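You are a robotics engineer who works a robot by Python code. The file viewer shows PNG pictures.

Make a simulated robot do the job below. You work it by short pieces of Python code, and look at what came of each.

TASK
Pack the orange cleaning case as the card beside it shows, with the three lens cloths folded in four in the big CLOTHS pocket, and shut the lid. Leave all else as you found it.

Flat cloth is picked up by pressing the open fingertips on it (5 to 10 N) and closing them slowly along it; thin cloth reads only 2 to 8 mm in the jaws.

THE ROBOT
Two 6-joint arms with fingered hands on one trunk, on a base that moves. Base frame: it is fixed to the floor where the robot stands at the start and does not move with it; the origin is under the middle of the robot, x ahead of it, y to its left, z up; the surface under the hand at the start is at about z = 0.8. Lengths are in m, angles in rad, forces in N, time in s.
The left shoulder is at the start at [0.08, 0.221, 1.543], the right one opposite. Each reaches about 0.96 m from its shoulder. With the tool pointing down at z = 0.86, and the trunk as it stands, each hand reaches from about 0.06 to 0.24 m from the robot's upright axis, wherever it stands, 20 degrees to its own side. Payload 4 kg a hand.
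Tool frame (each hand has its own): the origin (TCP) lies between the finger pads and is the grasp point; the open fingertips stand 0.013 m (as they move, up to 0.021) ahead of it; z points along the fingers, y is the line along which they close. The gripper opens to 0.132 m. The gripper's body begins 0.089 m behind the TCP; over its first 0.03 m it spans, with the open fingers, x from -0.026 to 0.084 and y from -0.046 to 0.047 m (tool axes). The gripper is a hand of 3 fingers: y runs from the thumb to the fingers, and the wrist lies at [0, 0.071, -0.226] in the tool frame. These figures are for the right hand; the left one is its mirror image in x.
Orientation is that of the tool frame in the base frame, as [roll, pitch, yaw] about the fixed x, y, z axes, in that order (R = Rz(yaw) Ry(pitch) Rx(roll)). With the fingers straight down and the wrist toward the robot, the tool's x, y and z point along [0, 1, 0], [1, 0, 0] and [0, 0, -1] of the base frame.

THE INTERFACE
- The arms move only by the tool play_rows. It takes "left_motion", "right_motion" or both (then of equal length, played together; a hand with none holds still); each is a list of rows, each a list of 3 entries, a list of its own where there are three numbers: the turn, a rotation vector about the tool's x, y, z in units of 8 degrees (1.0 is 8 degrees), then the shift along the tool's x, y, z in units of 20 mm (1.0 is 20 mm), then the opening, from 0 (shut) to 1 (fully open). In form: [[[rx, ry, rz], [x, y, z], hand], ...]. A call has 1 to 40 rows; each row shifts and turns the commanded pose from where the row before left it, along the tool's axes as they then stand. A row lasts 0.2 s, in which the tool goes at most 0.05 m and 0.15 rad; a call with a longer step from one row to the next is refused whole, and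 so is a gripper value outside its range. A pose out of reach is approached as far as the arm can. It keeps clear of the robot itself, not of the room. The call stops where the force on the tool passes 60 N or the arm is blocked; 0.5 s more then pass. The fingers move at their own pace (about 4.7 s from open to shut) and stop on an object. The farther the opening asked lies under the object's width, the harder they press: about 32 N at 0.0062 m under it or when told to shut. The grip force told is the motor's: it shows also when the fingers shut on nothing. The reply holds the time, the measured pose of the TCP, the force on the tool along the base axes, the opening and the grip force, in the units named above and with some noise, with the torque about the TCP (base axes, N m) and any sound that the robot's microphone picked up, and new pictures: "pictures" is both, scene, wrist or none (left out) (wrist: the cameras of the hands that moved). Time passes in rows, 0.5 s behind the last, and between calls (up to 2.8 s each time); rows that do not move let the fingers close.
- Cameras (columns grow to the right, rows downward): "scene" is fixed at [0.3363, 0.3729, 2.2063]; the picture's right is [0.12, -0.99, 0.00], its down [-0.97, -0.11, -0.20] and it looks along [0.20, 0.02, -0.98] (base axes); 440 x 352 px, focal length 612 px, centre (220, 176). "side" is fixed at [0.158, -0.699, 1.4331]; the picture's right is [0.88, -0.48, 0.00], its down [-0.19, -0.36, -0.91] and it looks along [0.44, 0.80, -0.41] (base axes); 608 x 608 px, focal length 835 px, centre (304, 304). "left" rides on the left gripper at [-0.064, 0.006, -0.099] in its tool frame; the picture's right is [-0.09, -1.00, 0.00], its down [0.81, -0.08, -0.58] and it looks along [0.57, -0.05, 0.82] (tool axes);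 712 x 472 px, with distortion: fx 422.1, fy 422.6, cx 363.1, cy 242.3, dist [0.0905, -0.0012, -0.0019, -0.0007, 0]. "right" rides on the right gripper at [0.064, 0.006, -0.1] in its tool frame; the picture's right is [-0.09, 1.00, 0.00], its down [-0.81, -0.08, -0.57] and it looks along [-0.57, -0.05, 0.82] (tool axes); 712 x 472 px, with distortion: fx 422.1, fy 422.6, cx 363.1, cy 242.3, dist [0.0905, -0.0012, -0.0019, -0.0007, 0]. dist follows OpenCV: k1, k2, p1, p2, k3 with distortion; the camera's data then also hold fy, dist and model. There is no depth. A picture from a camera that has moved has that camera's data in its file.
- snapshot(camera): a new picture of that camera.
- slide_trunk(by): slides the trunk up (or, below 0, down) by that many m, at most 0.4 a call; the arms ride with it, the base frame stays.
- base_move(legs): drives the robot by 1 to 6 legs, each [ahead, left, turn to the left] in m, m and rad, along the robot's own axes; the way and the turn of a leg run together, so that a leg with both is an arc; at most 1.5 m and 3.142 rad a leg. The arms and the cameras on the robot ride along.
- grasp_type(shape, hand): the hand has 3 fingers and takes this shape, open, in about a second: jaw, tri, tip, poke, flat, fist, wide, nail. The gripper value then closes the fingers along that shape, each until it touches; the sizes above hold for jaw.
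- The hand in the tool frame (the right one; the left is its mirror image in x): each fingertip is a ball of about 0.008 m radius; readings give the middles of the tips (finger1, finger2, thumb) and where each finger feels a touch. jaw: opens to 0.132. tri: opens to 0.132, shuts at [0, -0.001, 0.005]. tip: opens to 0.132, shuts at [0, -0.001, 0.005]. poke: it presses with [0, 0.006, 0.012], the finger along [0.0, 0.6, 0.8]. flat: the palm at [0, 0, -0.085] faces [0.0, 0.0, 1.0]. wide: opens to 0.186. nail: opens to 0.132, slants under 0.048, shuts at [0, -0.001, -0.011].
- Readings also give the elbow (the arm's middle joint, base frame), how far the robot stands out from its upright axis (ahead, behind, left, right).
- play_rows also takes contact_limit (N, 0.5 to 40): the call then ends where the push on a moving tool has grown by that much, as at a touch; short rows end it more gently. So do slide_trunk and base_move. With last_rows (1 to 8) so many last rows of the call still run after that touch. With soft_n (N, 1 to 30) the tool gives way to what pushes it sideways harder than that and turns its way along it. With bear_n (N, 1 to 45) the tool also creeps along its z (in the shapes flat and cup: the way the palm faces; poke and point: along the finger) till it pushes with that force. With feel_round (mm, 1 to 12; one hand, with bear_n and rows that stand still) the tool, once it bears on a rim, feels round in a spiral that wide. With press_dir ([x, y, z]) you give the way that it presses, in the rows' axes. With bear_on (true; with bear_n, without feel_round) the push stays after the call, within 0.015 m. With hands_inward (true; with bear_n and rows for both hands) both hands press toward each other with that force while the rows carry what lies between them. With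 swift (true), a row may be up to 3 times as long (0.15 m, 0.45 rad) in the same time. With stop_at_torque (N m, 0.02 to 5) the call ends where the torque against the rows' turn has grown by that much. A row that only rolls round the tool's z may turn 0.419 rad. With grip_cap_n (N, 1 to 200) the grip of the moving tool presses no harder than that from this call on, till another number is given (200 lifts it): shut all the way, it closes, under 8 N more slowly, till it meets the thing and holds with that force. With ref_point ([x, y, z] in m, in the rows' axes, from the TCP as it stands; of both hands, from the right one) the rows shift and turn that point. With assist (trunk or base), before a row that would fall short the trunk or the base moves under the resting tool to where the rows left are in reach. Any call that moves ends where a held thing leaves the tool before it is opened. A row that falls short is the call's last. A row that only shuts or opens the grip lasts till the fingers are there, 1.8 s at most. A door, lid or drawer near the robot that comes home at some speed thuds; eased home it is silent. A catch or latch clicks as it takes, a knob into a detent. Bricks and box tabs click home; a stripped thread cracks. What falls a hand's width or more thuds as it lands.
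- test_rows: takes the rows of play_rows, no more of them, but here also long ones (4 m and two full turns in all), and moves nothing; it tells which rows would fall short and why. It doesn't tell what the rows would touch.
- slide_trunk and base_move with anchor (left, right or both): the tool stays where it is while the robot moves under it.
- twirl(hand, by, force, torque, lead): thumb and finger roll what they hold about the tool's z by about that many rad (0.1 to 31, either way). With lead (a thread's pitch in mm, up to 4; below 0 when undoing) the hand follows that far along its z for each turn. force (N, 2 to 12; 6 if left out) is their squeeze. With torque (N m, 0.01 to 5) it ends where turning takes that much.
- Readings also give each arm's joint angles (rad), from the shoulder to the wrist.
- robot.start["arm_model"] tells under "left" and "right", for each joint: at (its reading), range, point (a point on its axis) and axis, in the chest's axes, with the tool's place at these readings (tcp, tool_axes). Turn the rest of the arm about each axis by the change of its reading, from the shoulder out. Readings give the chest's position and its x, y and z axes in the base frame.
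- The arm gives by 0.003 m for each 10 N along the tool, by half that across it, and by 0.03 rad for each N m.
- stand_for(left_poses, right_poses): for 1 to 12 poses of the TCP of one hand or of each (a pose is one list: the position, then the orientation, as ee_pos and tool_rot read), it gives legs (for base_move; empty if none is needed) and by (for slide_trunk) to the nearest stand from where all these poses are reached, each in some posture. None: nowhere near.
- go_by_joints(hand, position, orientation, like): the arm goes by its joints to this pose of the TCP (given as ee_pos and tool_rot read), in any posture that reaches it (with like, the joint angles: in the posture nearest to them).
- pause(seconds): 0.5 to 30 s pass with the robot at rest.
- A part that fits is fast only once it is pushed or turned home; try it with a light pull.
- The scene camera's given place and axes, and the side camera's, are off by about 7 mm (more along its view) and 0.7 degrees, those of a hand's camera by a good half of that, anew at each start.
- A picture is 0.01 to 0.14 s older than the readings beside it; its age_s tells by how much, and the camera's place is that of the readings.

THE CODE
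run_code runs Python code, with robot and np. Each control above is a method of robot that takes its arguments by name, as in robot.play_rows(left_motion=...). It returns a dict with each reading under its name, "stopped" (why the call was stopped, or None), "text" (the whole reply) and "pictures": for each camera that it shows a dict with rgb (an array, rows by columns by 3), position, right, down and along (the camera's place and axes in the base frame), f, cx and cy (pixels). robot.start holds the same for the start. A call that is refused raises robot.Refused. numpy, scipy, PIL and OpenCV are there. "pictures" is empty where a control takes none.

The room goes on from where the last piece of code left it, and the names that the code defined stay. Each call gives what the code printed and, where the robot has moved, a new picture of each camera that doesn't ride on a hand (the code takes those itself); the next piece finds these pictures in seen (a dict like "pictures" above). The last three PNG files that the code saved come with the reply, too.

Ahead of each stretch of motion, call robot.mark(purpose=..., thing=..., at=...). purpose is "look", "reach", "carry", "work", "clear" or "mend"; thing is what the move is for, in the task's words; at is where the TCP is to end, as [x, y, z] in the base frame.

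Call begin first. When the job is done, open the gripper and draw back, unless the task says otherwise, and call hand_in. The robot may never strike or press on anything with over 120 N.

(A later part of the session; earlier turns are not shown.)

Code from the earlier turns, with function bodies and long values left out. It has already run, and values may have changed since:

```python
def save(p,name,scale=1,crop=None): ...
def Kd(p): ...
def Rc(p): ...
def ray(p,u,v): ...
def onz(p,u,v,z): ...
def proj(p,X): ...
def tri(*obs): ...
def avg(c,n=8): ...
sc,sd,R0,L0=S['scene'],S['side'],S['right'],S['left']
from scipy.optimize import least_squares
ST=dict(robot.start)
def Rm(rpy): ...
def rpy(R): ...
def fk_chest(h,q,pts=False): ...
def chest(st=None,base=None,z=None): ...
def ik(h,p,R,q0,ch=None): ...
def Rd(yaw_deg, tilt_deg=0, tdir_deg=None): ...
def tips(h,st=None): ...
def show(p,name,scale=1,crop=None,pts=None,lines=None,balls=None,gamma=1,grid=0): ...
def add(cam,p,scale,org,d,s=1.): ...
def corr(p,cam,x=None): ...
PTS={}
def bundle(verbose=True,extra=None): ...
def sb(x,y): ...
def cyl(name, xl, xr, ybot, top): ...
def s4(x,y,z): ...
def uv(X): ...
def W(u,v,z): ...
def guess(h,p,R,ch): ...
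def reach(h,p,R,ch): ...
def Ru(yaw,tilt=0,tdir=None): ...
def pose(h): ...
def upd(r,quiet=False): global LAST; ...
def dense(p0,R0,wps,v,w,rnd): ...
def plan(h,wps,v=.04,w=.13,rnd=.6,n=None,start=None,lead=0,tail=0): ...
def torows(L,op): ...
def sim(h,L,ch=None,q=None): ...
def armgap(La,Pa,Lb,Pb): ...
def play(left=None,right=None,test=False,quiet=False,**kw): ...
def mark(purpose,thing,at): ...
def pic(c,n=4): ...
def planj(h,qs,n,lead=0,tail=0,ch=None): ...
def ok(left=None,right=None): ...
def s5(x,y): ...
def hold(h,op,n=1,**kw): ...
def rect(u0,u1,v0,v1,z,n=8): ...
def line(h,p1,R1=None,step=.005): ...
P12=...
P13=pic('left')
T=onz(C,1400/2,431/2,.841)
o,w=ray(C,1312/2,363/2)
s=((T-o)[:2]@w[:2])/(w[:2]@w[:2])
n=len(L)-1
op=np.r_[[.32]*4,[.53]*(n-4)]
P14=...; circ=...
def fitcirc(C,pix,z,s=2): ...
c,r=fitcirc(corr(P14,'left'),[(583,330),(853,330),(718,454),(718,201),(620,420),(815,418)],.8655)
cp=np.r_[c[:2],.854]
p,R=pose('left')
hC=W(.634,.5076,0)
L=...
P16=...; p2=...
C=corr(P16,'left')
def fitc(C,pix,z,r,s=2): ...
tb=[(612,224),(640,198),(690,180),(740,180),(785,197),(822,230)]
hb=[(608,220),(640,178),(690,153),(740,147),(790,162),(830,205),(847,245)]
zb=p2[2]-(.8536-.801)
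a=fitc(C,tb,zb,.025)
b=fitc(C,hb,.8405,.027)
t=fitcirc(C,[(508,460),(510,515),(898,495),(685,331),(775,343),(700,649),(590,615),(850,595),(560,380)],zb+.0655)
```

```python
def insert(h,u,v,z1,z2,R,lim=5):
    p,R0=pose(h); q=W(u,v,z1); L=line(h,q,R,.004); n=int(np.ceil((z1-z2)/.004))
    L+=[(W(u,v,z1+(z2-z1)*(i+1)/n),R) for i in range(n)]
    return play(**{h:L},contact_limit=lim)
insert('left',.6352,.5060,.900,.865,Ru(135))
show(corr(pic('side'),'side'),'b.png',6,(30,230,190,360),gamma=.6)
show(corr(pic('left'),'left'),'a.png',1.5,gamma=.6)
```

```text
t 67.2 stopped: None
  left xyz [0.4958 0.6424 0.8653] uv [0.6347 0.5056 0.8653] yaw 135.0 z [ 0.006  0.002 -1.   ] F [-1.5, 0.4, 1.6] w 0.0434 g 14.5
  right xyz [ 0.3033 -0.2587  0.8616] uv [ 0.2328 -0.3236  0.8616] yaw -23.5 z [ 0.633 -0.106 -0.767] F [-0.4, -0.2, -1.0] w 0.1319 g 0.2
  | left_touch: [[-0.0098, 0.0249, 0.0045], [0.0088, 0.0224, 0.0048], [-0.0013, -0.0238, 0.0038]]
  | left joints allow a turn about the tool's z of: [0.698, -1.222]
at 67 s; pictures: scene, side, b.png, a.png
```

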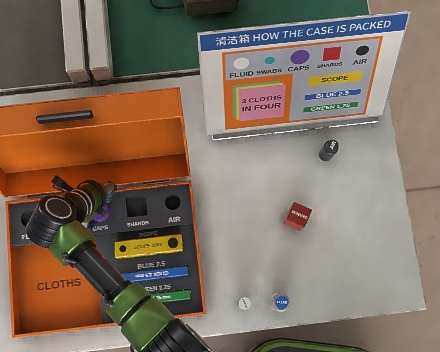

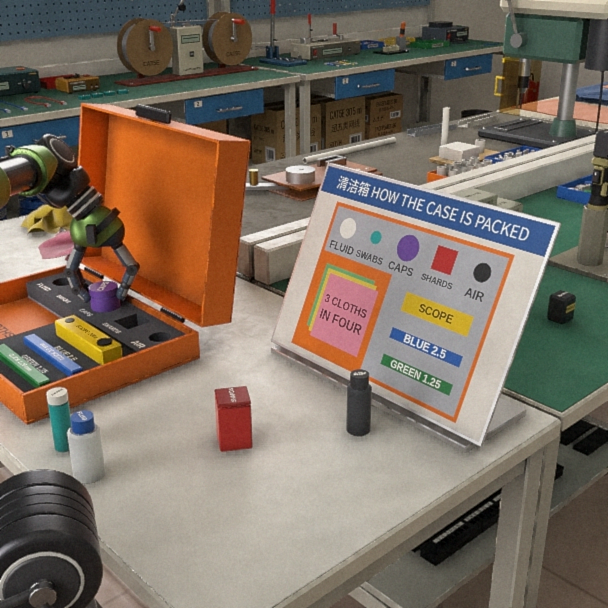

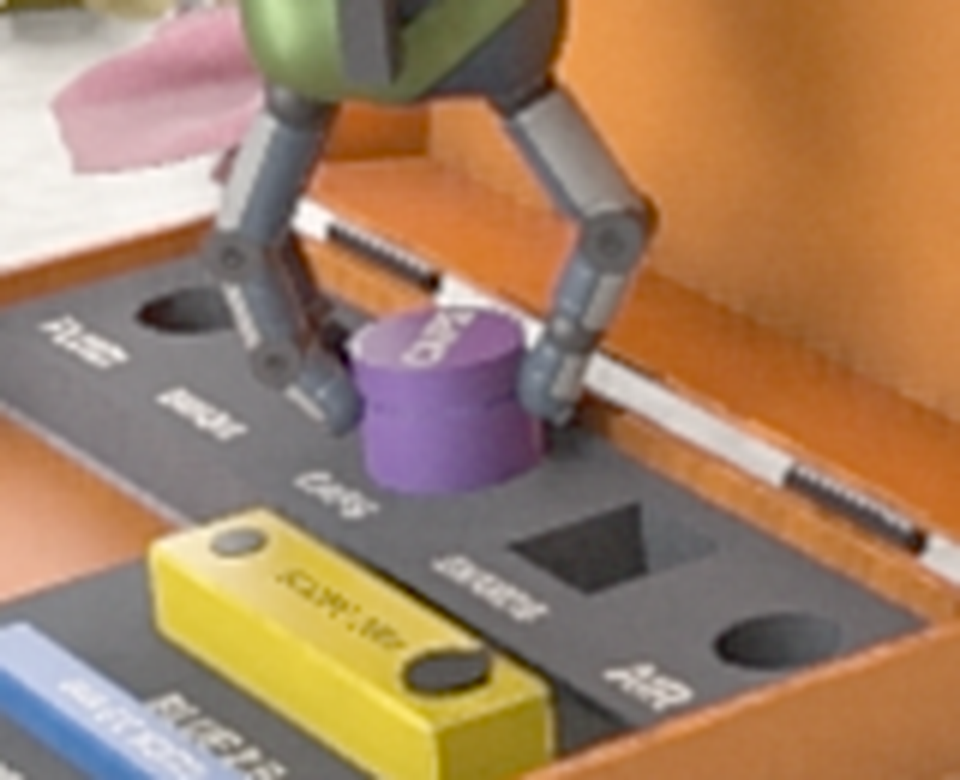

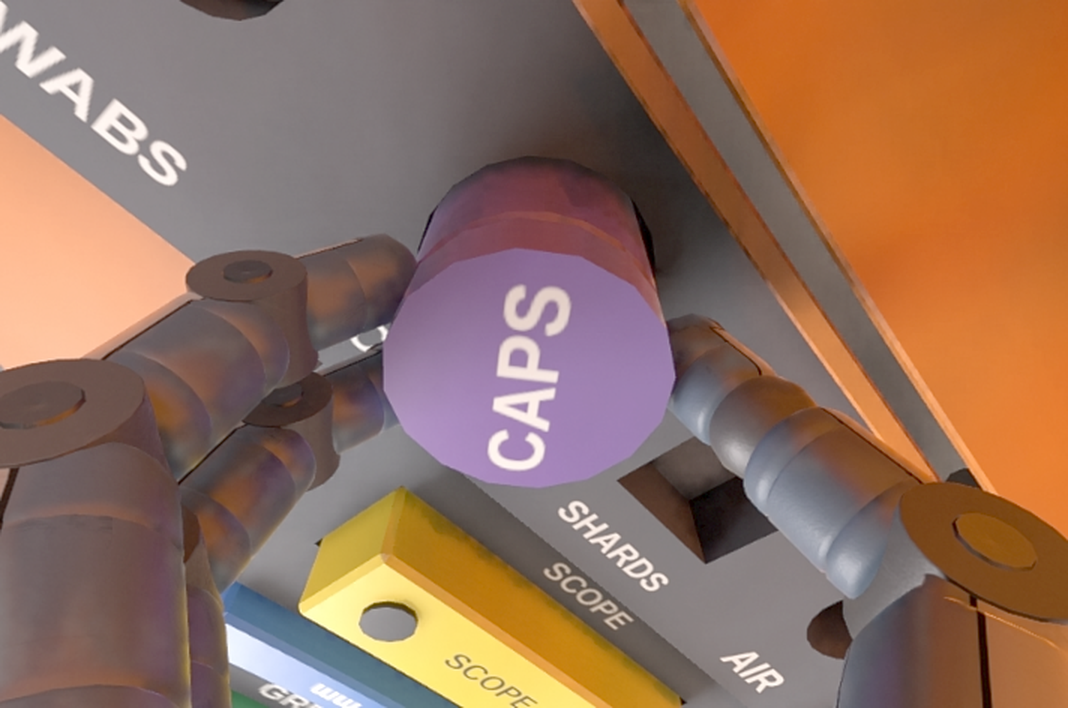

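```python
bundle(False)
Rr=np.array([PTS[k] for k in ['r1','r2','r3','r4']]); print(uv(Rr)); rc=Rr.mean(0)
d=uv(Rr[0]+Rr[3]-Rr[1]-Rr[2]); e=uv(Rr[2]+Rr[3]-Rr[1]-Rr[0]); yr=(np.degrees(np.arctan2(d[1],d[0]))+np.degrees(np.arctan2(e[1],e[0]))+90)/2; print(uv(rc),yr)
mark('clear','caps tub',W(.63,.505,.92))
hold('left',.43,1,quiet=True)
rp=np.r_[rc[:2],.866]
L=plan('left',[(W(.633,.505,.92),Ru(135),.02),(W(.59,.25,.93),Ru(143)),(rp+[0,0,.05],Ru(yr))],tail=1)
sim('left',L); n=len(L)-1
op=np.r_[[.43]*4,[.48]*(n-4)]
if ok((L,op)):
    mark('reach','shards box',rp)
    play((L,op))
    P17=pic('left')
    show(corr(P17,'left'),'a.png',2,lines=[np.r_[Rr,Rr[:1]]],gamma=.8)
```

```text
[[0.5399 0.0563 0.8759]
 [0.5768 0.0344 0.8756]
 [0.5975 0.07   0.8759]
 [0.5603 0.0912 0.8766]]
[0.5686 0.063  0.876 ] 149.794779135949
left rows 18 maxerr 0.0000 minmargin 0.15 at 17 min elbow 0.85 q [-0.01  0.04  0.    1.81  0.19 -1.19  2.86]
t 72.9 stopped: None
  left xyz [0.5365 0.1967 0.916 ] uv [0.5679 0.063  0.916 ] yaw 149.6 z [-0.007 -0.    -1.   ] F [-0.8, 0.4, 0.5] w 0.0631 g 0.1
  right xyz [ 0.3032 -0.2596  0.8614] uv [ 0.2325 -0.3244  0.8614] yaw -23.6 z [ 0.633 -0.106 -0.767] F [-0.6, -0.1, -0.8] w 0.1319 g 0.0
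  | left joints allow a turn about the tool's z of: [1.571, 0.0]
at 73 s; pictures: scene, side, a.png
```

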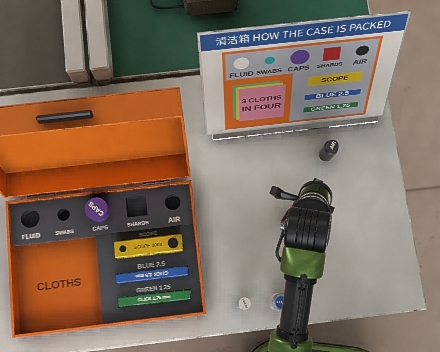

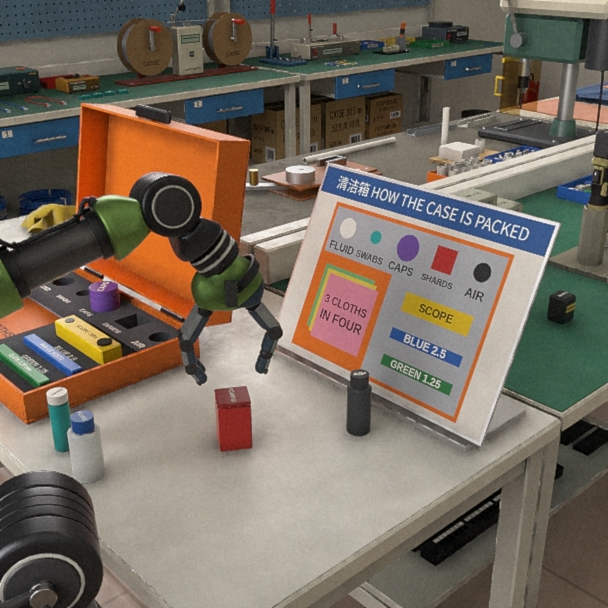

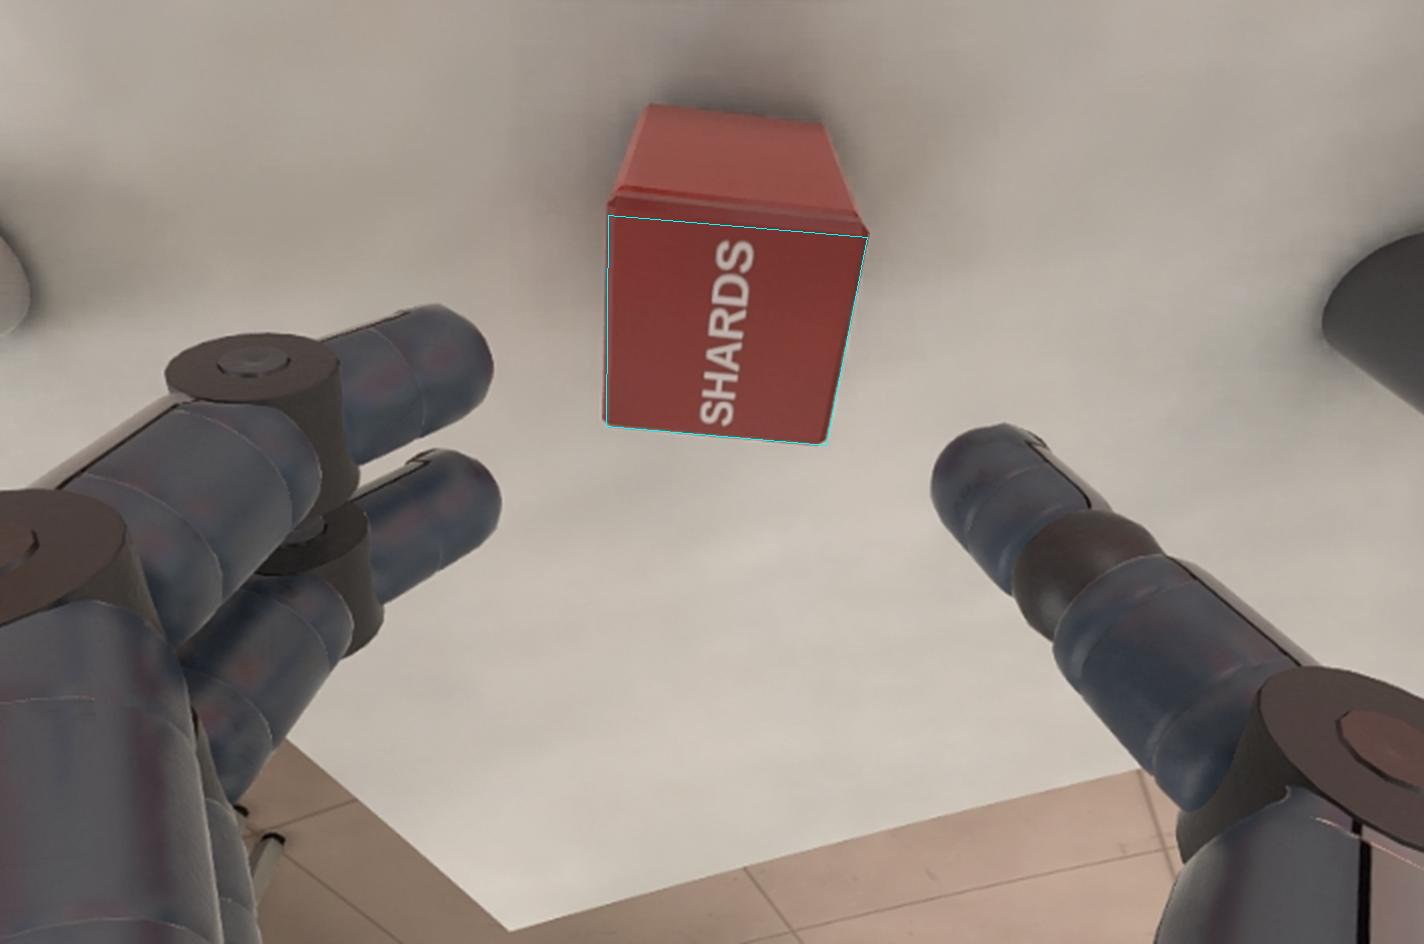

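```python
play((plan('left',[(rp,Ru(yr))],v=.018,tail=1),.43),quiet=True)
hold('left',0.,2,grip_cap_n=15)
p,R=pose('left'); zg=p[2]
hS=W(.6341,.4226,0)
L=plan('left',[(p+[0,0,.055],Ru(yr),.025),(W(.60,.24,.945),Ru(162)),(hS+[0,0,.945],Ru(180),.03),(hS+[0,0,.92],Ru(180),.015)],tail=1)
sim('left',L)
if .035<ST['left_gripper_width']<.048 and ok(L):
    mark('carry','shards box',hS+[0,0,.878])
    play(L)
    P18=pic('left'); C=corr(P18,'left'); p2,R2=pose('left'); zb=p2[2]-(zg-.801); u,v,_=uv(p2)
    show(C,'a.png',2,lines=[rect(u-.021,u+.021,v-.021,v+.021,zb),rect(u-.021,u+.021,v-.021,v+.021,zb+.075),rect(.6113,.657,.3997,.4454,.84)],gamma=.6)
```

```text
t 75.8 stopped: None
  left xyz [0.5375 0.1968 0.8661] uv [0.5689 0.0629 0.8661] yaw 149.6 z [ 0.002  0.001 -1.   ] F [-1.5, 0.6, 0.4] w 0.0414 g 15.1
  right xyz [ 0.3032 -0.2596  0.8614] uv [ 0.2325 -0.3244  0.8614] yaw -23.6 z [ 0.633 -0.106 -0.767] F [-0.4, 0.0, -0.9] w 0.1319 g 0.1
  | left_mean force: [-1.38, 0.65, 0.48]
  | left_touch: [[-0.0101, 0.0225, 0.0047], [0.0115, 0.0218, 0.005], [-0.0002, -0.0221, 0.0032]]
  | right_mean force: [-0.48, -0.12, -1.01]
  | left joints allow a turn about the tool's z of: [1.745, 0.0]
left rows 19 maxerr 0.0000 minmargin 0.16 at 3 min elbow 1.48 q [ 0.72  0.31  0.    1.48  0.33 -1.17  2.63]
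t 80.4 stopped: None
  left xyz [0.5131 0.5624 0.9185] uv [0.6324 0.4238 0.9185] yaw -179.6 z [ 0.    -0.007 -1.   ] F [-0.8, -0.5, 1.1] w 0.0413 g 14.8
  right xyz [ 0.3033 -0.2588  0.8615] uv [ 0.2328 -0.3237  0.8615] yaw -23.5 z [ 0.633 -0.106 -0.767] F [-0.5, -0.2, -1.1] w 0.1319 g 0.1
  | left_touch: [[-0.0109, 0.0224, 0.005], [0.0125, 0.0221, 0.005], [-0.0003, -0.0225, 0.0033]]
  | left joints allow a turn about the tool's z of: [1.571, -0.175]
at 80 s; pictures: scene, side, a.png
```

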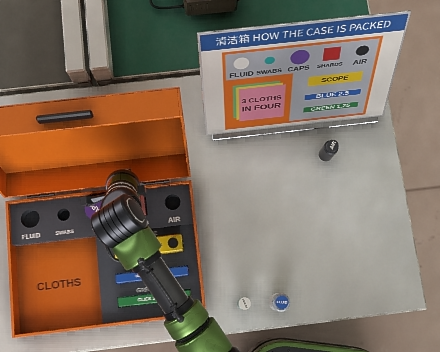

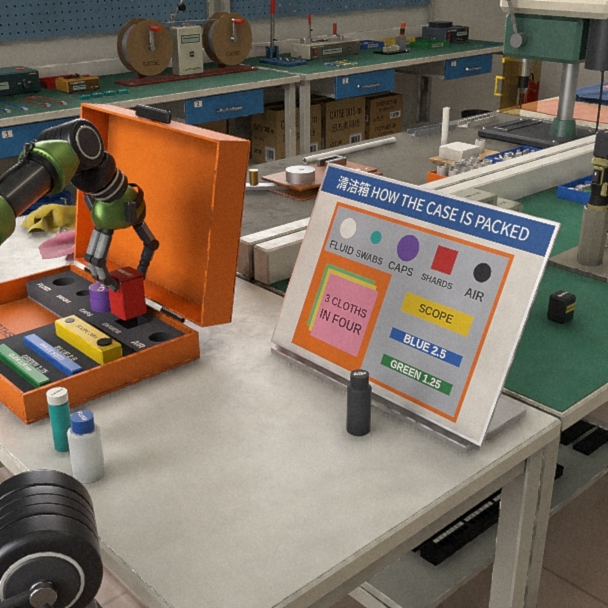

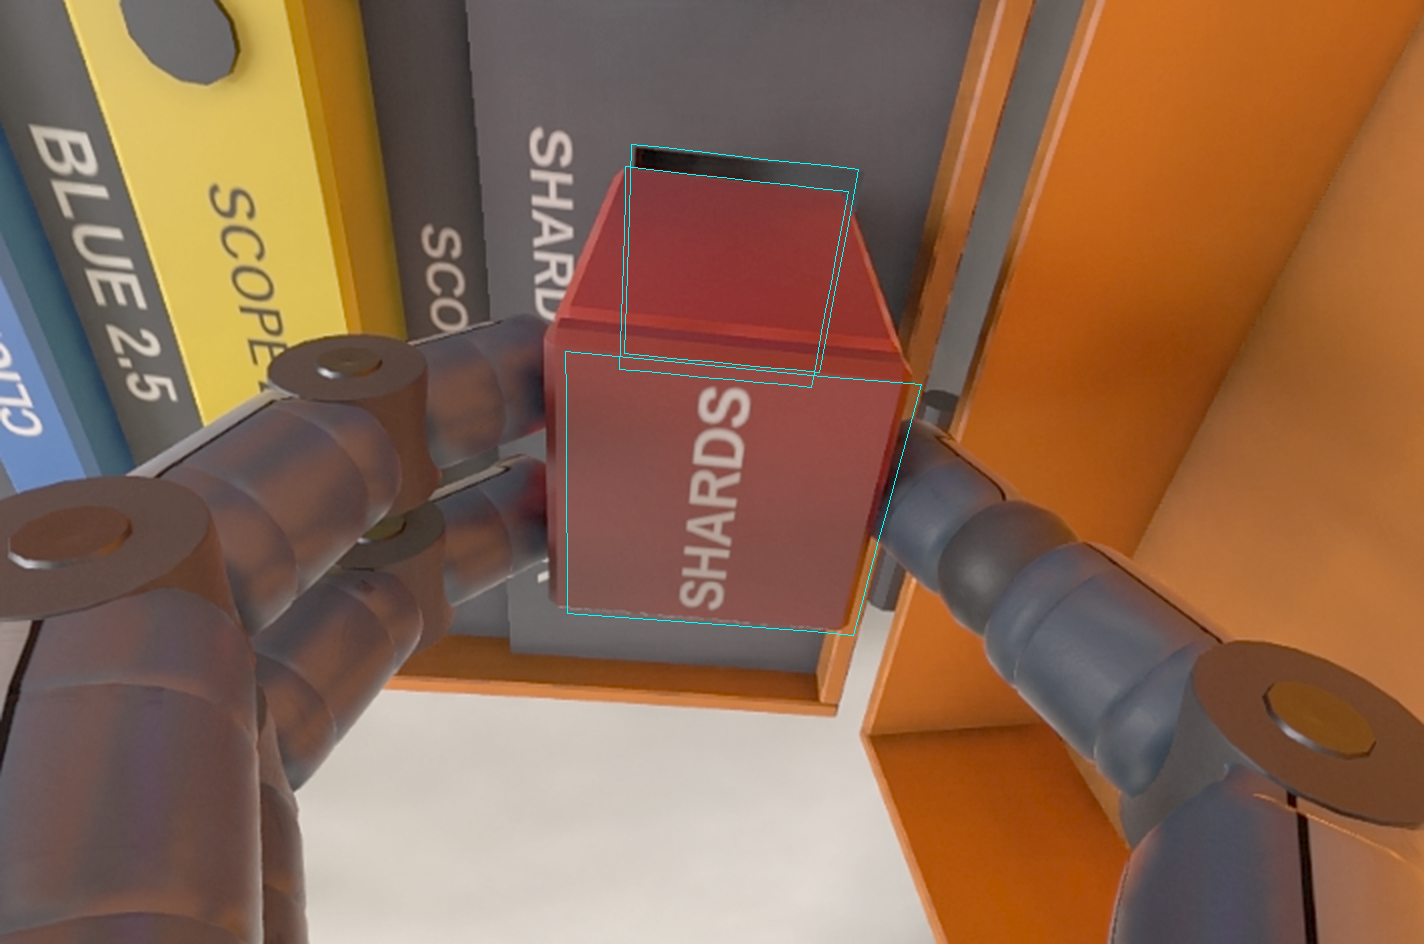

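```python
insert('left',.635,.4222,.912,.8765,Ru(180))
show(corr(pic('left'),'left'),'a.png',1.5,gamma=.6)
```

```text
t 83.0 stopped: None
  left xyz [0.5162 0.5612 0.8775] uv [0.6352 0.4219 0.8775] yaw -180.1 z [-0.002  0.002 -1.   ] F [-0.4, -0.4, 1.9] w 0.0403 g 15.0
  right xyz [ 0.3034 -0.2589  0.8615] uv [ 0.2329 -0.3238  0.8615] yaw -23.5 z [ 0.633 -0.106 -0.767] F [-0.8, -0.1, -1.2] w 0.1319 g 0.1
  | left_touch: [[-0.011, 0.0215, 0.0048], [0.0123, 0.0226, 0.0048], [0.0003, -0.0222, 0.0041]]
  | left joints allow a turn about the tool's z of: [5.76, -0.175]
at 83 s; pictures: scene, side, a.png
```

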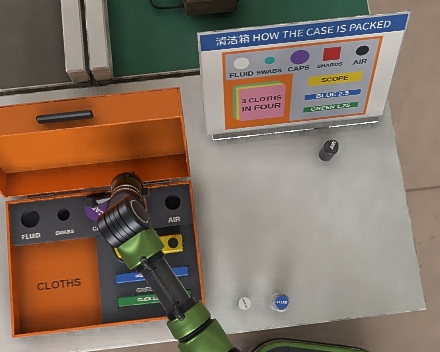

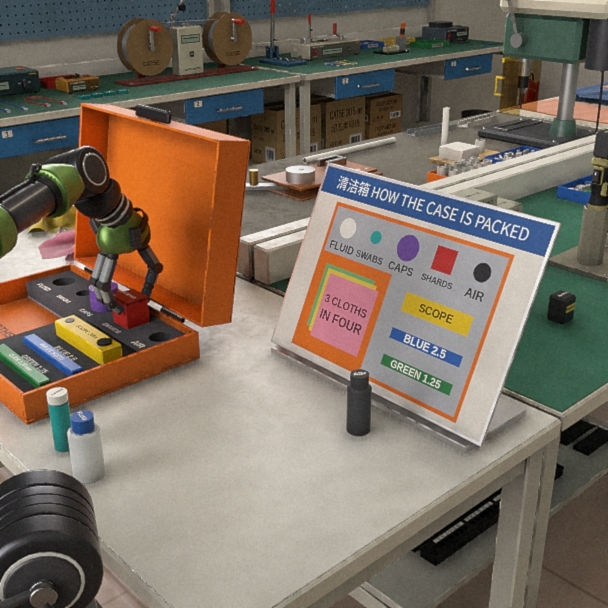

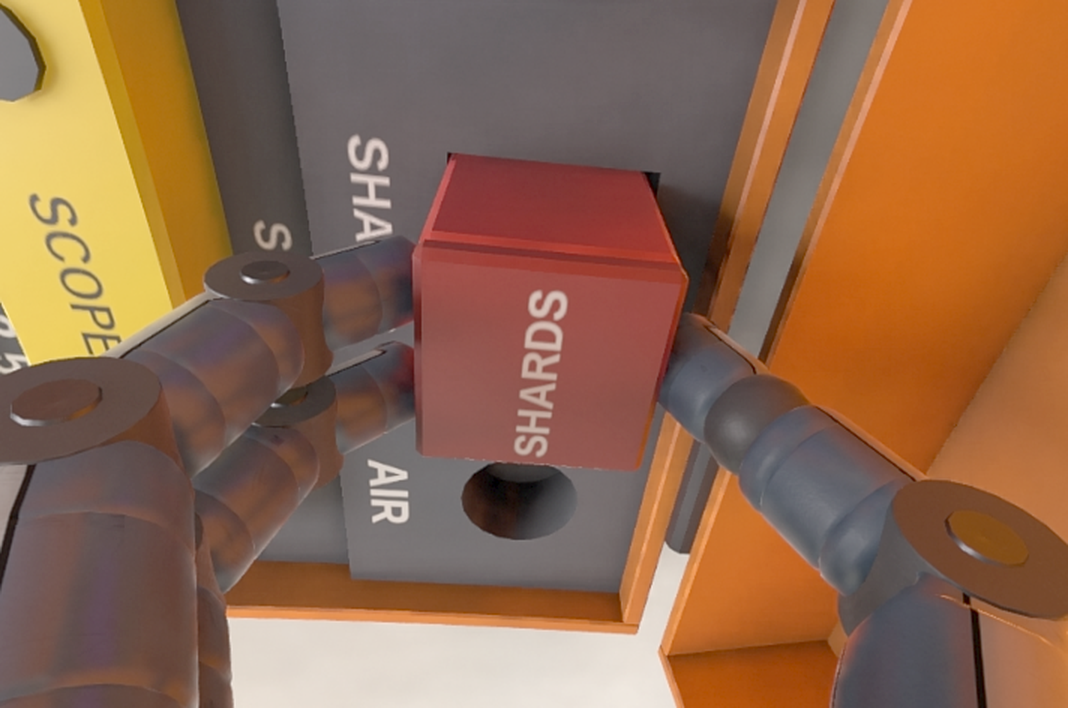

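```python
P19=pic('left'); hAir,r=fitcirc(corr(P19,'left'),[(461,497),(578,502),(519,540),(478,527),(560,530),(480,470),(560,473)],.8405,1.5); print(uv(hAir),r)
mark('clear','shards box',W(.62,.42,.93))
hold('left',.39,1,quiet=True)
ap=np.r_[PTS['airtop'][:2],.864]
L=plan('left',[(W(.633,.422,.925),Ru(180),.02),(W(.595,.33,.94),Ru(168)),(W(.61,.20,.945),Ru(152)),(ap+[0,0,.065],Ru(135))],tail=1)
sim('left',L); n=len(L)-1
op=np.r_[[.39]*4,[.42]*(n-4)]
if ok((L,op)):
    mark('reach','air can',ap)
    play((L,op))
    P20=pic('left')
    show(corr(P20,'left'),'a.png',2,lines=[circ(PTS['airtop'],.012),circ(np.r_[ap[:2],.801],.016)],gamma=.6)
```

```text
[0.6355 0.3404 0.8405] 0.017804673972674625
left rows 18 maxerr 0.0000 minmargin 0.36 at 13 min elbow 1.18 q [-0.08  0.52  0.    1.18  0.34 -1.08  2.61]
t 88.9 stopped: None
  left xyz [0.7    0.1415 0.9287] uv [ 0.7135 -0.0296  0.9287] yaw 135.1 z [-0.     0.003 -1.   ] F [-1.3, 0.5, 0.6] w 0.0551 g 0.1
  right xyz [ 0.3033 -0.2596  0.8613] uv [ 0.2326 -0.3245  0.8613] yaw -23.6 z [ 0.633 -0.106 -0.767] F [-0.5, 0.0, -1.0] w 0.1319 g 0.0
  | left joints allow a turn about the tool's z of: [1.571, -0.175]
at 89 s; pictures: scene, side, a.png
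```

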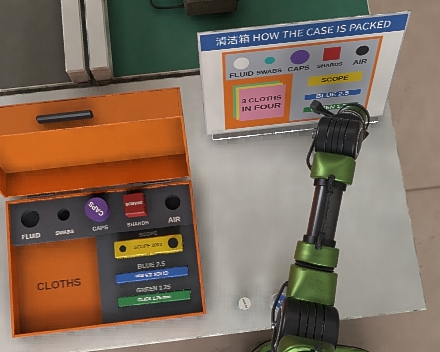

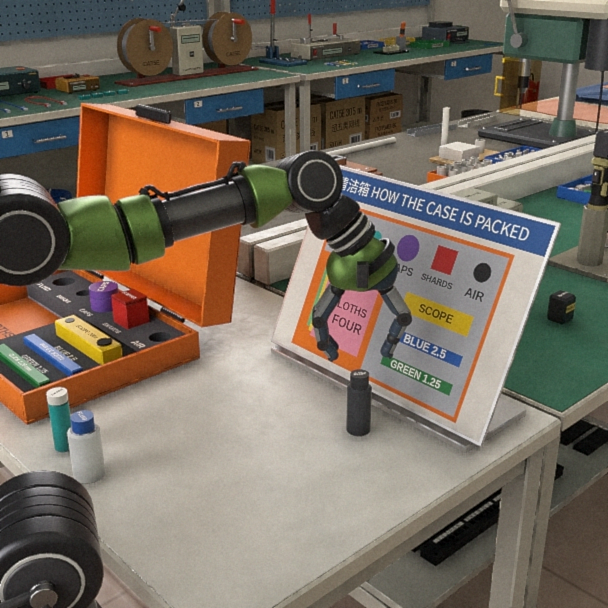

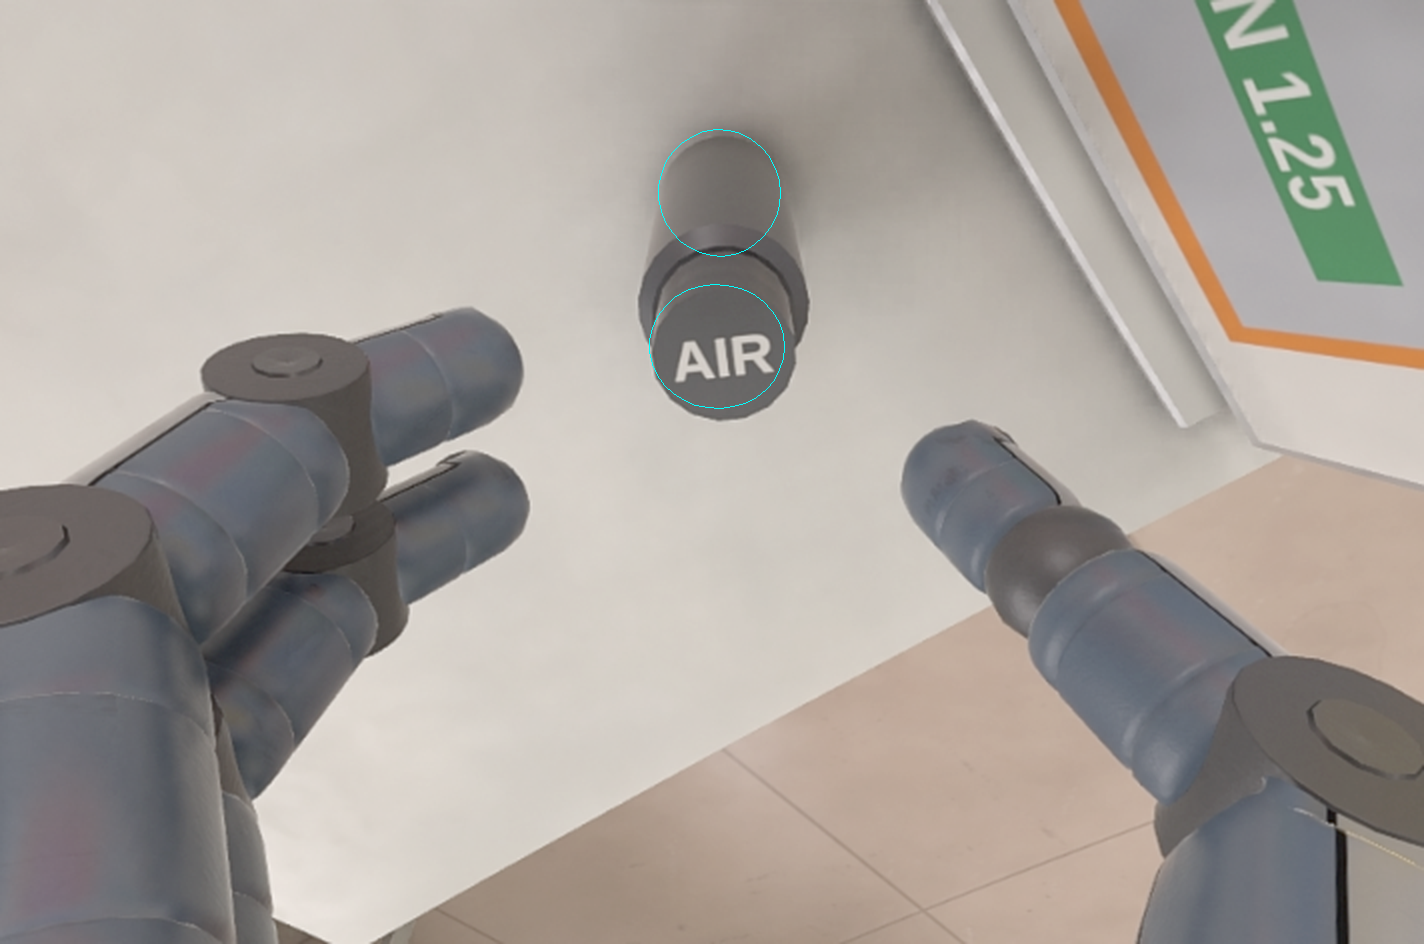

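```python
c=onz(corr(P20,'left'),723/2,356/2,.891); print(uv(c)); ap=np.r_[c[:2],.862]
play((plan('left',[(ap,Ru(135))],v=.02,tail=1),.35),quiet=True)
hold('left',0.,2,grip_cap_n=12)
p,R=pose('left'); zg=p[2]
hA=W(.6355,.3404,0)
L=plan('left',[(p+[0,0,.05],Ru(135),.025),(W(.61,.17,.945),Ru(155)),(W(.60,.30,.945),Ru(172),.03),(hA+[0,0,.938],Ru(180),.02),(hA+[0,0,.916],Ru(180),.015)],tail=1)
sim('left',L)
if .02<ST['left_gripper_width']<.04 and ok(L):
    mark('carry','air can',hA+[0,0,.874])
    play(L)
    P21=pic('left'); C=corr(P21,'left'); p2,R2=pose('left'); zb=p2[2]-(zg-.801)
    show(C,'a.png',3,(180,0,560,330),lines=[circ(np.r_[p2[:2],zb],.016),circ(np.r_[p2[:2],zb+.09],.0128),circ(hA+[0,0,.8405],.018)],gamma=.5)
    show(corr(pic('side'),'side'),'b.png',7,(80,250,220,370),lines=[circ(np.r_[p2[:2],zb],.016),circ(hA+[0,0,.8405],.018)],gamma=.6)
```

```text
[ 0.7128 -0.0311  0.891 ]
t 92.2 stopped: None
  left xyz [0.6995 0.1405 0.8614] uv [ 0.7128 -0.0304  0.8614] yaw 135.1 z [ 0.     0.003 -1.   ] F [-0.5, 0.1, 1.2] w 0.0272 g 12.0
  right xyz [ 0.3033 -0.2596  0.8613] uv [ 0.2326 -0.3245  0.8613] yaw -23.6 z [ 0.633 -0.106 -0.767] F [-0.8, -0.2, -1.1] w 0.1319 g 0.1
  | left_mean force: [-0.49, 0.08, 1.4]
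  | left_touch: [[-0.0087, 0.0171, 0.0047], [0.0075, 0.0176, 0.0056], [0.0001, -0.0138, 0.0038]]
  | right_mean force: [-0.51, -0.2, -1.03]
  | left joints allow a turn about the tool's z of: [1.047, -0.175]
left rows 20 maxerr 0.0000 minmargin 0.20 at 17 min elbow 0.95 q [ 0.56  0.22  0.    1.59  0.22 -1.15  2.8 ]
t 96.9 stopped: None
  left xyz [0.5362 0.4828 0.914 ] uv [0.6359 0.341  0.914 ] yaw -180.0 z [ 0.003 -0.004 -1.   ] F [-0.7, 0.4, 0.8] w 0.0265 g 11.6
  right xyz [ 0.3033 -0.259   0.8615] uv [ 0.2328 -0.3239  0.8615] yaw -23.5 z [ 0.633 -0.106 -0.767] F [-0.5, -0.3, -0.9] w 0.1319 g 0.0
  | left_touch: [[-0.0086, 0.0159, 0.0039], [0.0088, 0.0159, 0.0046], [0.0, -0.0159, 0.0046]]
  | left joints allow a turn about the tool's z of: [1.745, -0.175]
at 97 s; pictures: scene, side, a.png, b.png
```

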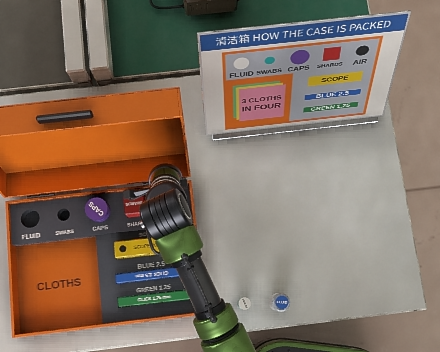

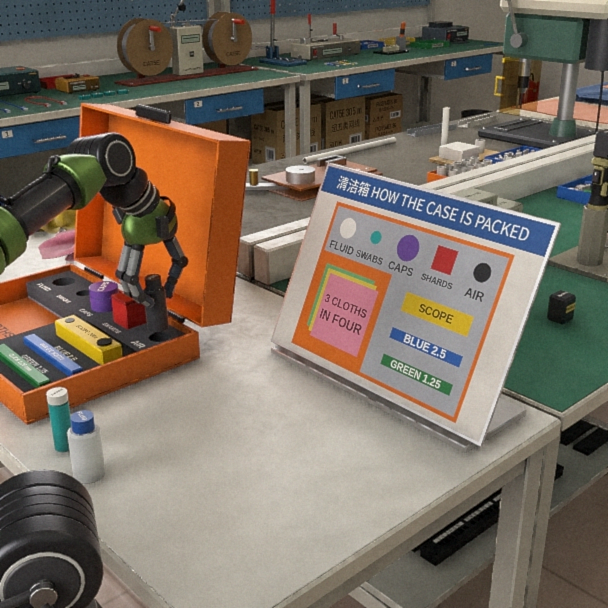

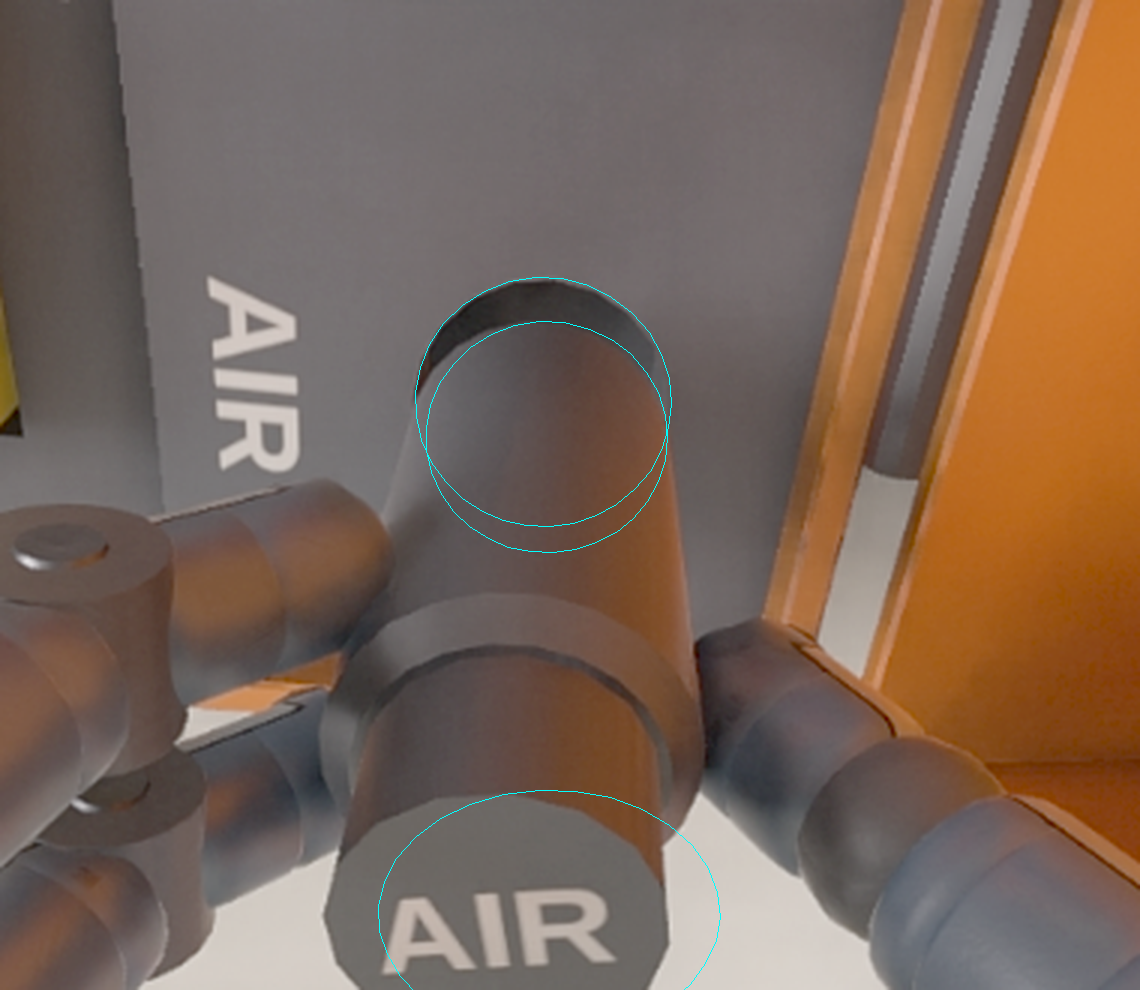

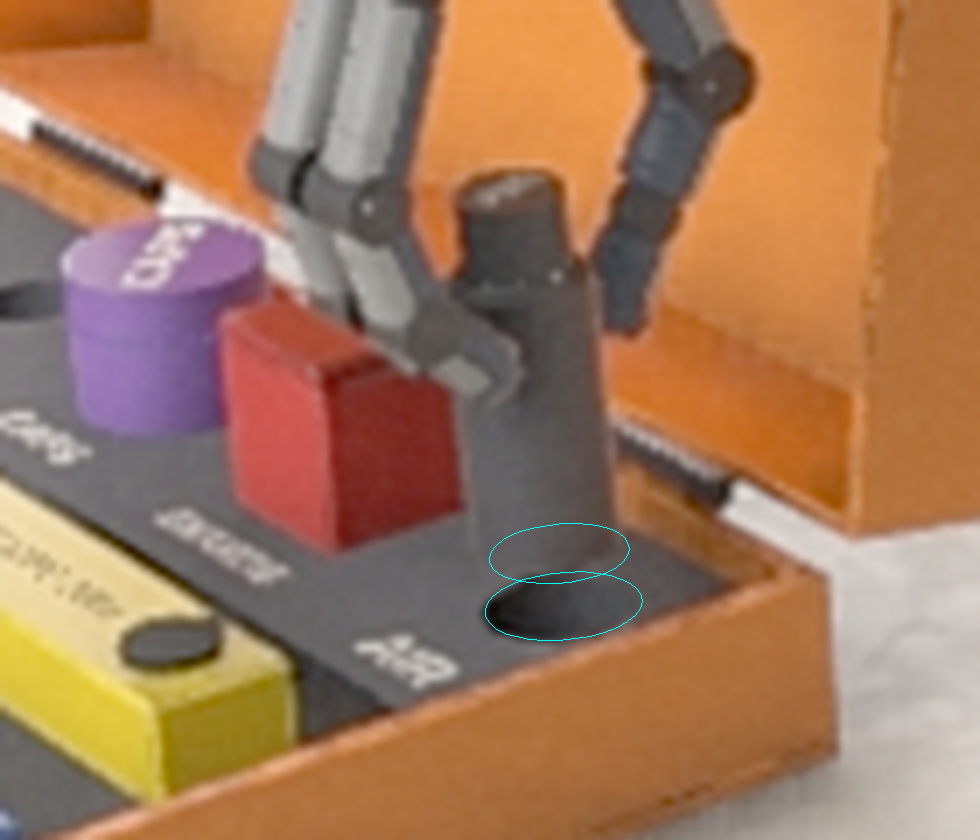

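```python
insert('left',.6368,.3401,.908,.8722,Ru(180))
show(corr(pic('left'),'left'),'a.png',1.5,gamma=.6)
```

```text
t 99.6 stopped: None
  left xyz [0.5377 0.482  0.8731] uv [0.6372 0.3398 0.8731] yaw -180.1 z [ 0.001  0.002 -1.   ] F [-0.4, 0.5, 1.9] w 0.0266 g 11.5
  right xyz [ 0.3033 -0.259   0.8615] uv [ 0.2328 -0.3239  0.8615] yaw -23.5 z [ 0.633 -0.106 -0.767] F [-0.4, 0.1, -1.0] w 0.1319 g 0.0
  | left_touch: [[-0.0093, 0.0158, 0.0037], [0.0086, 0.016, 0.005], [0.0002, -0.0153, 0.0038]]
  | left joints allow a turn about the tool's z of: [1.92, -0.175]
at 100 s; pictures: scene, side, a.png
```

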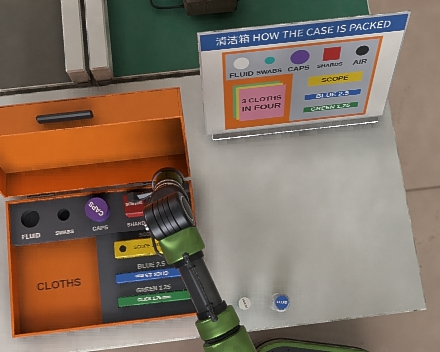

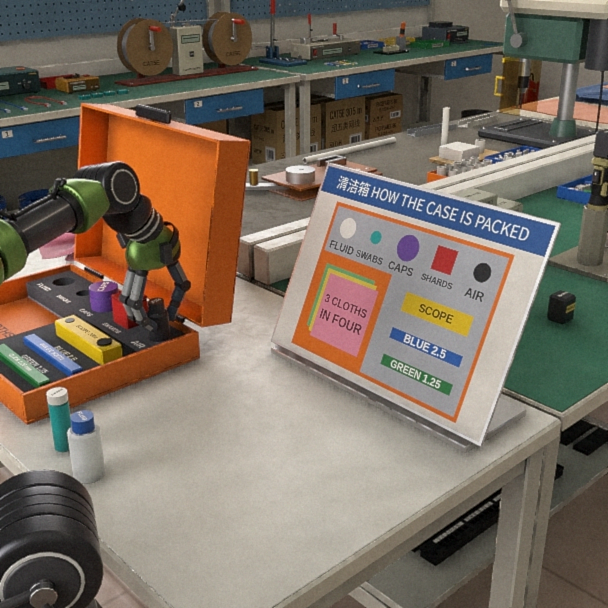

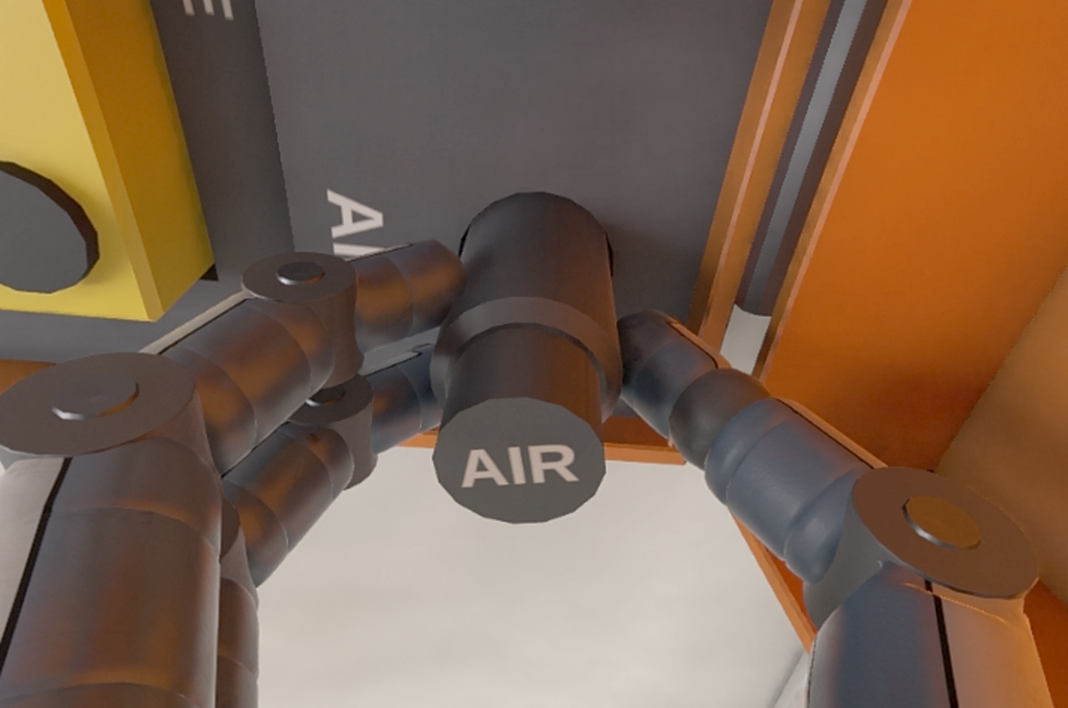

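```python
mark('clear','air can',W(.62,.34,.935))
hold('left',.33,1,quiet=True)
wp=np.r_[PTS['swabtop'][:2],.865]
L=plan('left',[(W(.636,.34,.935),Ru(180),.02),(W(.54,.30,.94),Ru(162)),(wp+[0,0,.057],Ru(138))],tail=1)
sim('left',L); n=len(L)-1
op=np.r_[[.33]*4,[.36]*(n-4)]
if ok((L,op)):
    mark('reach','swabs tube',wp)
    play((L,op))
    P22=pic('left')
    show(corr(P22,'left'),'a.png',2,lines=[circ(PTS['swabtop'],.013),circ(np.r_[wp[:2],.801],.0125)],gamma=.8)
```

```text
left rows 14 maxerr 0.0000 minmargin 0.20 at 4 min elbow 1.47 q [ 0.52 -0.42  0.    2.25  0.58 -1.44  2.17]
left hand would fall short: row 12, 13 (row 12: the arm would meet the robot's body; short by 0.003 m and 0.0 rad; the last pose is in reach with the trunk moved by -0.05 m; with assist the robot looks for a place from which the rows are in reach)
left fingertips at the last pose, as now bent (base frame): [[0.31, 0.322, 0.917], [0.299, 0.301, 0.917], [0.358, 0.283, 0.918]]
at 101 s; pictures: scene, side
```

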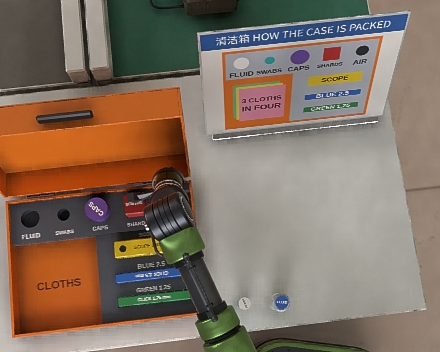

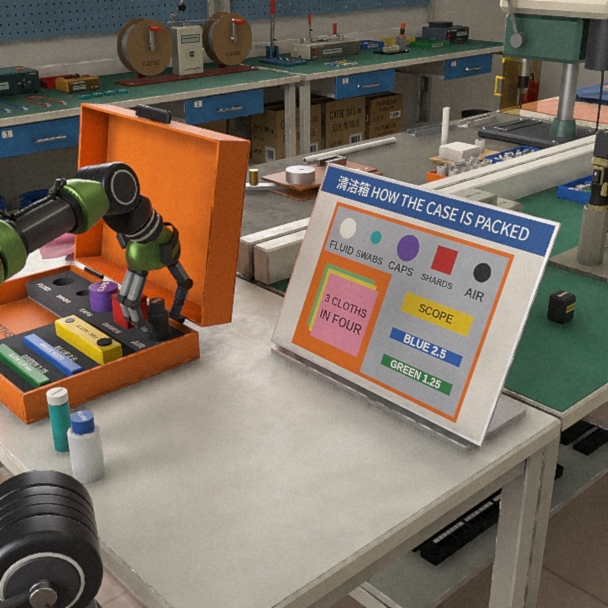

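```python
fp=np.r_[PTS['fluidtop'][:2],.86]
for nm,q in [('swabs',wp),('fluid',fp)]:
  for y in [100,110,120,150,160]:
    L=plan('left',[(W(.636,.34,.935),Ru(180),.02),(W(.54,.30,.94),Ru((y+180)/2)),(q+[0,0,.057],Ru(y)),(q,Ru(y))])
    print(nm,y,end=' '); sim('left',L); print(robot.test_rows(left_motion=torows(L,.35))['text'].split('\n')[0][:150])
```

```text
swabs 100 left rows 18 maxerr 0.0000 minmargin 0.15 at 15 min elbow 1.47 q [ 0.56 -0.31  0.    2.    0.7  -1.76  1.54]
every row is in reach
swabs 110 left rows 17 maxerr 0.0000 minmargin 0.20 at 4 min elbow 1.47 q [ 0.56 -0.34  0.    2.03  0.7  -1.64  1.67]
every row is in reach
swabs 120 left rows 16 maxerr 0.0000 minmargin 0.20 at 4 min elbow 1.47 q [ 0.56 -0.38  0.    2.05  0.68 -1.52  1.8 ]
every row is in reach
swabs 150 left rows 14 maxerr 0.0000 minmargin 0.20 at 4 min elbow 1.47 q [ 0.48 -0.47  0.    2.11  0.5  -1.16  2.29]
left hand would fall short: row 11, 12, 13, 14 (row 11: the arm would meet the robot's body; short by 0.003 m and 0.0 rad; the last pose is in reach w
swabs 160 left rows 14 maxerr 0.0000 minmargin 0.20 at 4 min elbow 1.47 q [ 0.43 -0.49  0.    2.13  0.39 -1.05  2.51]
left hand would fall short: row 11, 12, 13, 14 (row 11: the arm would meet the robot's body; short by 0.012 m and 0.017 rad; the last pose is in reach
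fluid 100 left rows 19 maxerr 0.0000 minmargin 0.20 at 4 min elbow 1.47 q [ 0.26 -0.36  0.    2.03  0.69 -1.55  1.76]
every row is in reach
fluid 110 left rows 18 maxerr 0.0000 minmargin 0.20 at 4 min elbow 1.47 q [ 0.24 -0.4   0.    2.05  0.66 -1.42  1.9 ]
every row is in reach
fluid 120 left rows 17 maxerr 0.0000 minmargin 0.20 at 4 min elbow 1.47 q [ 0.22 -0.43  0.    2.07  0.61 -1.3   2.05]
every row is in reach
fluid 150 left rows 16 maxerr 0.0000 minmargin 0.20 at 4 min elbow 1.47 q [ 0.09 -0.49  0.    2.11  0.28 -0.98  2.69]
every row is in reach
fluid 160 left rows 16 maxerr 0.0000 minmargin 0.02 at 14 min elbow 1.47 q [ 0.03 -0.5   0.    2.12  0.11 -0.93  2.97]
every row is in reach
at 101 s; pictures: scene, side
```

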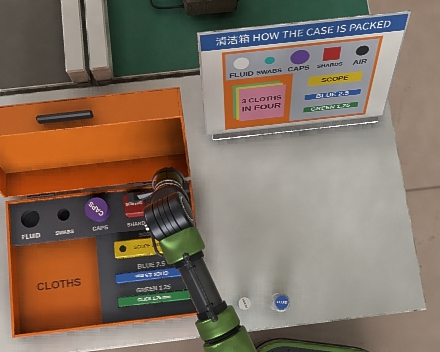

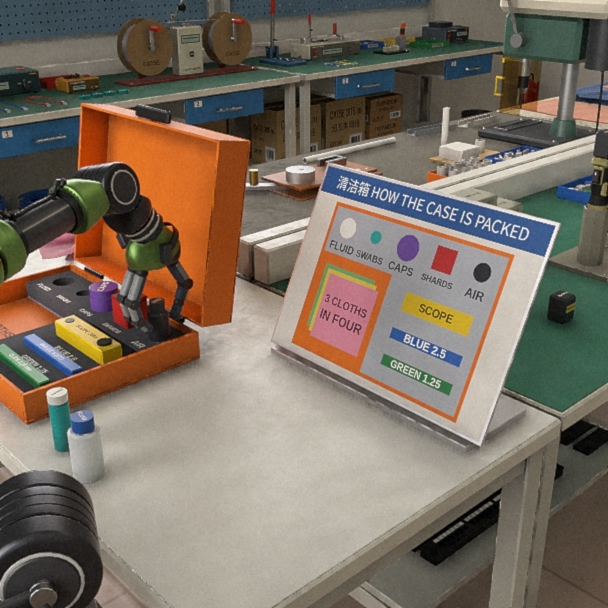

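```python
L=plan('left',[(W(.636,.34,.935),Ru(180),.02),(W(.54,.30,.94),Ru(152)),(wp+[0,0,.057],Ru(120))],tail=1); n=len(L)-1
op=np.r_[[.33]*4,[.35]*(n-4)]
if ok((L,op)):
    mark('reach','swabs tube',wp)
    play((L,op))
    P22=pic('left')
    show(corr(P22,'left'),'a.png',2,lines=[circ(PTS['swabtop'],.013),circ(np.r_[wp[:2],.801],.0125)],gamma=.8)
```

```text
t 104.8 stopped: None
  left xyz [0.3308 0.2972 0.9219] uv [0.3921 0.2097 0.9219] yaw 119.8 z [ 0.006  0.001 -1.   ] F [-0.5, 0.3, 0.0] w 0.0458 g 0.1
  right xyz [ 0.3026 -0.2595  0.8616] uv [ 0.232  -0.3242  0.8616] yaw -23.6 z [ 0.633 -0.106 -0.767] F [-0.6, -0.1, -1.1] w 0.1319 g 0.1
  | left joints allow a turn about the tool's z of: [0.524, -0.175]
at 105 s; pictures: scene, side, a.png
```

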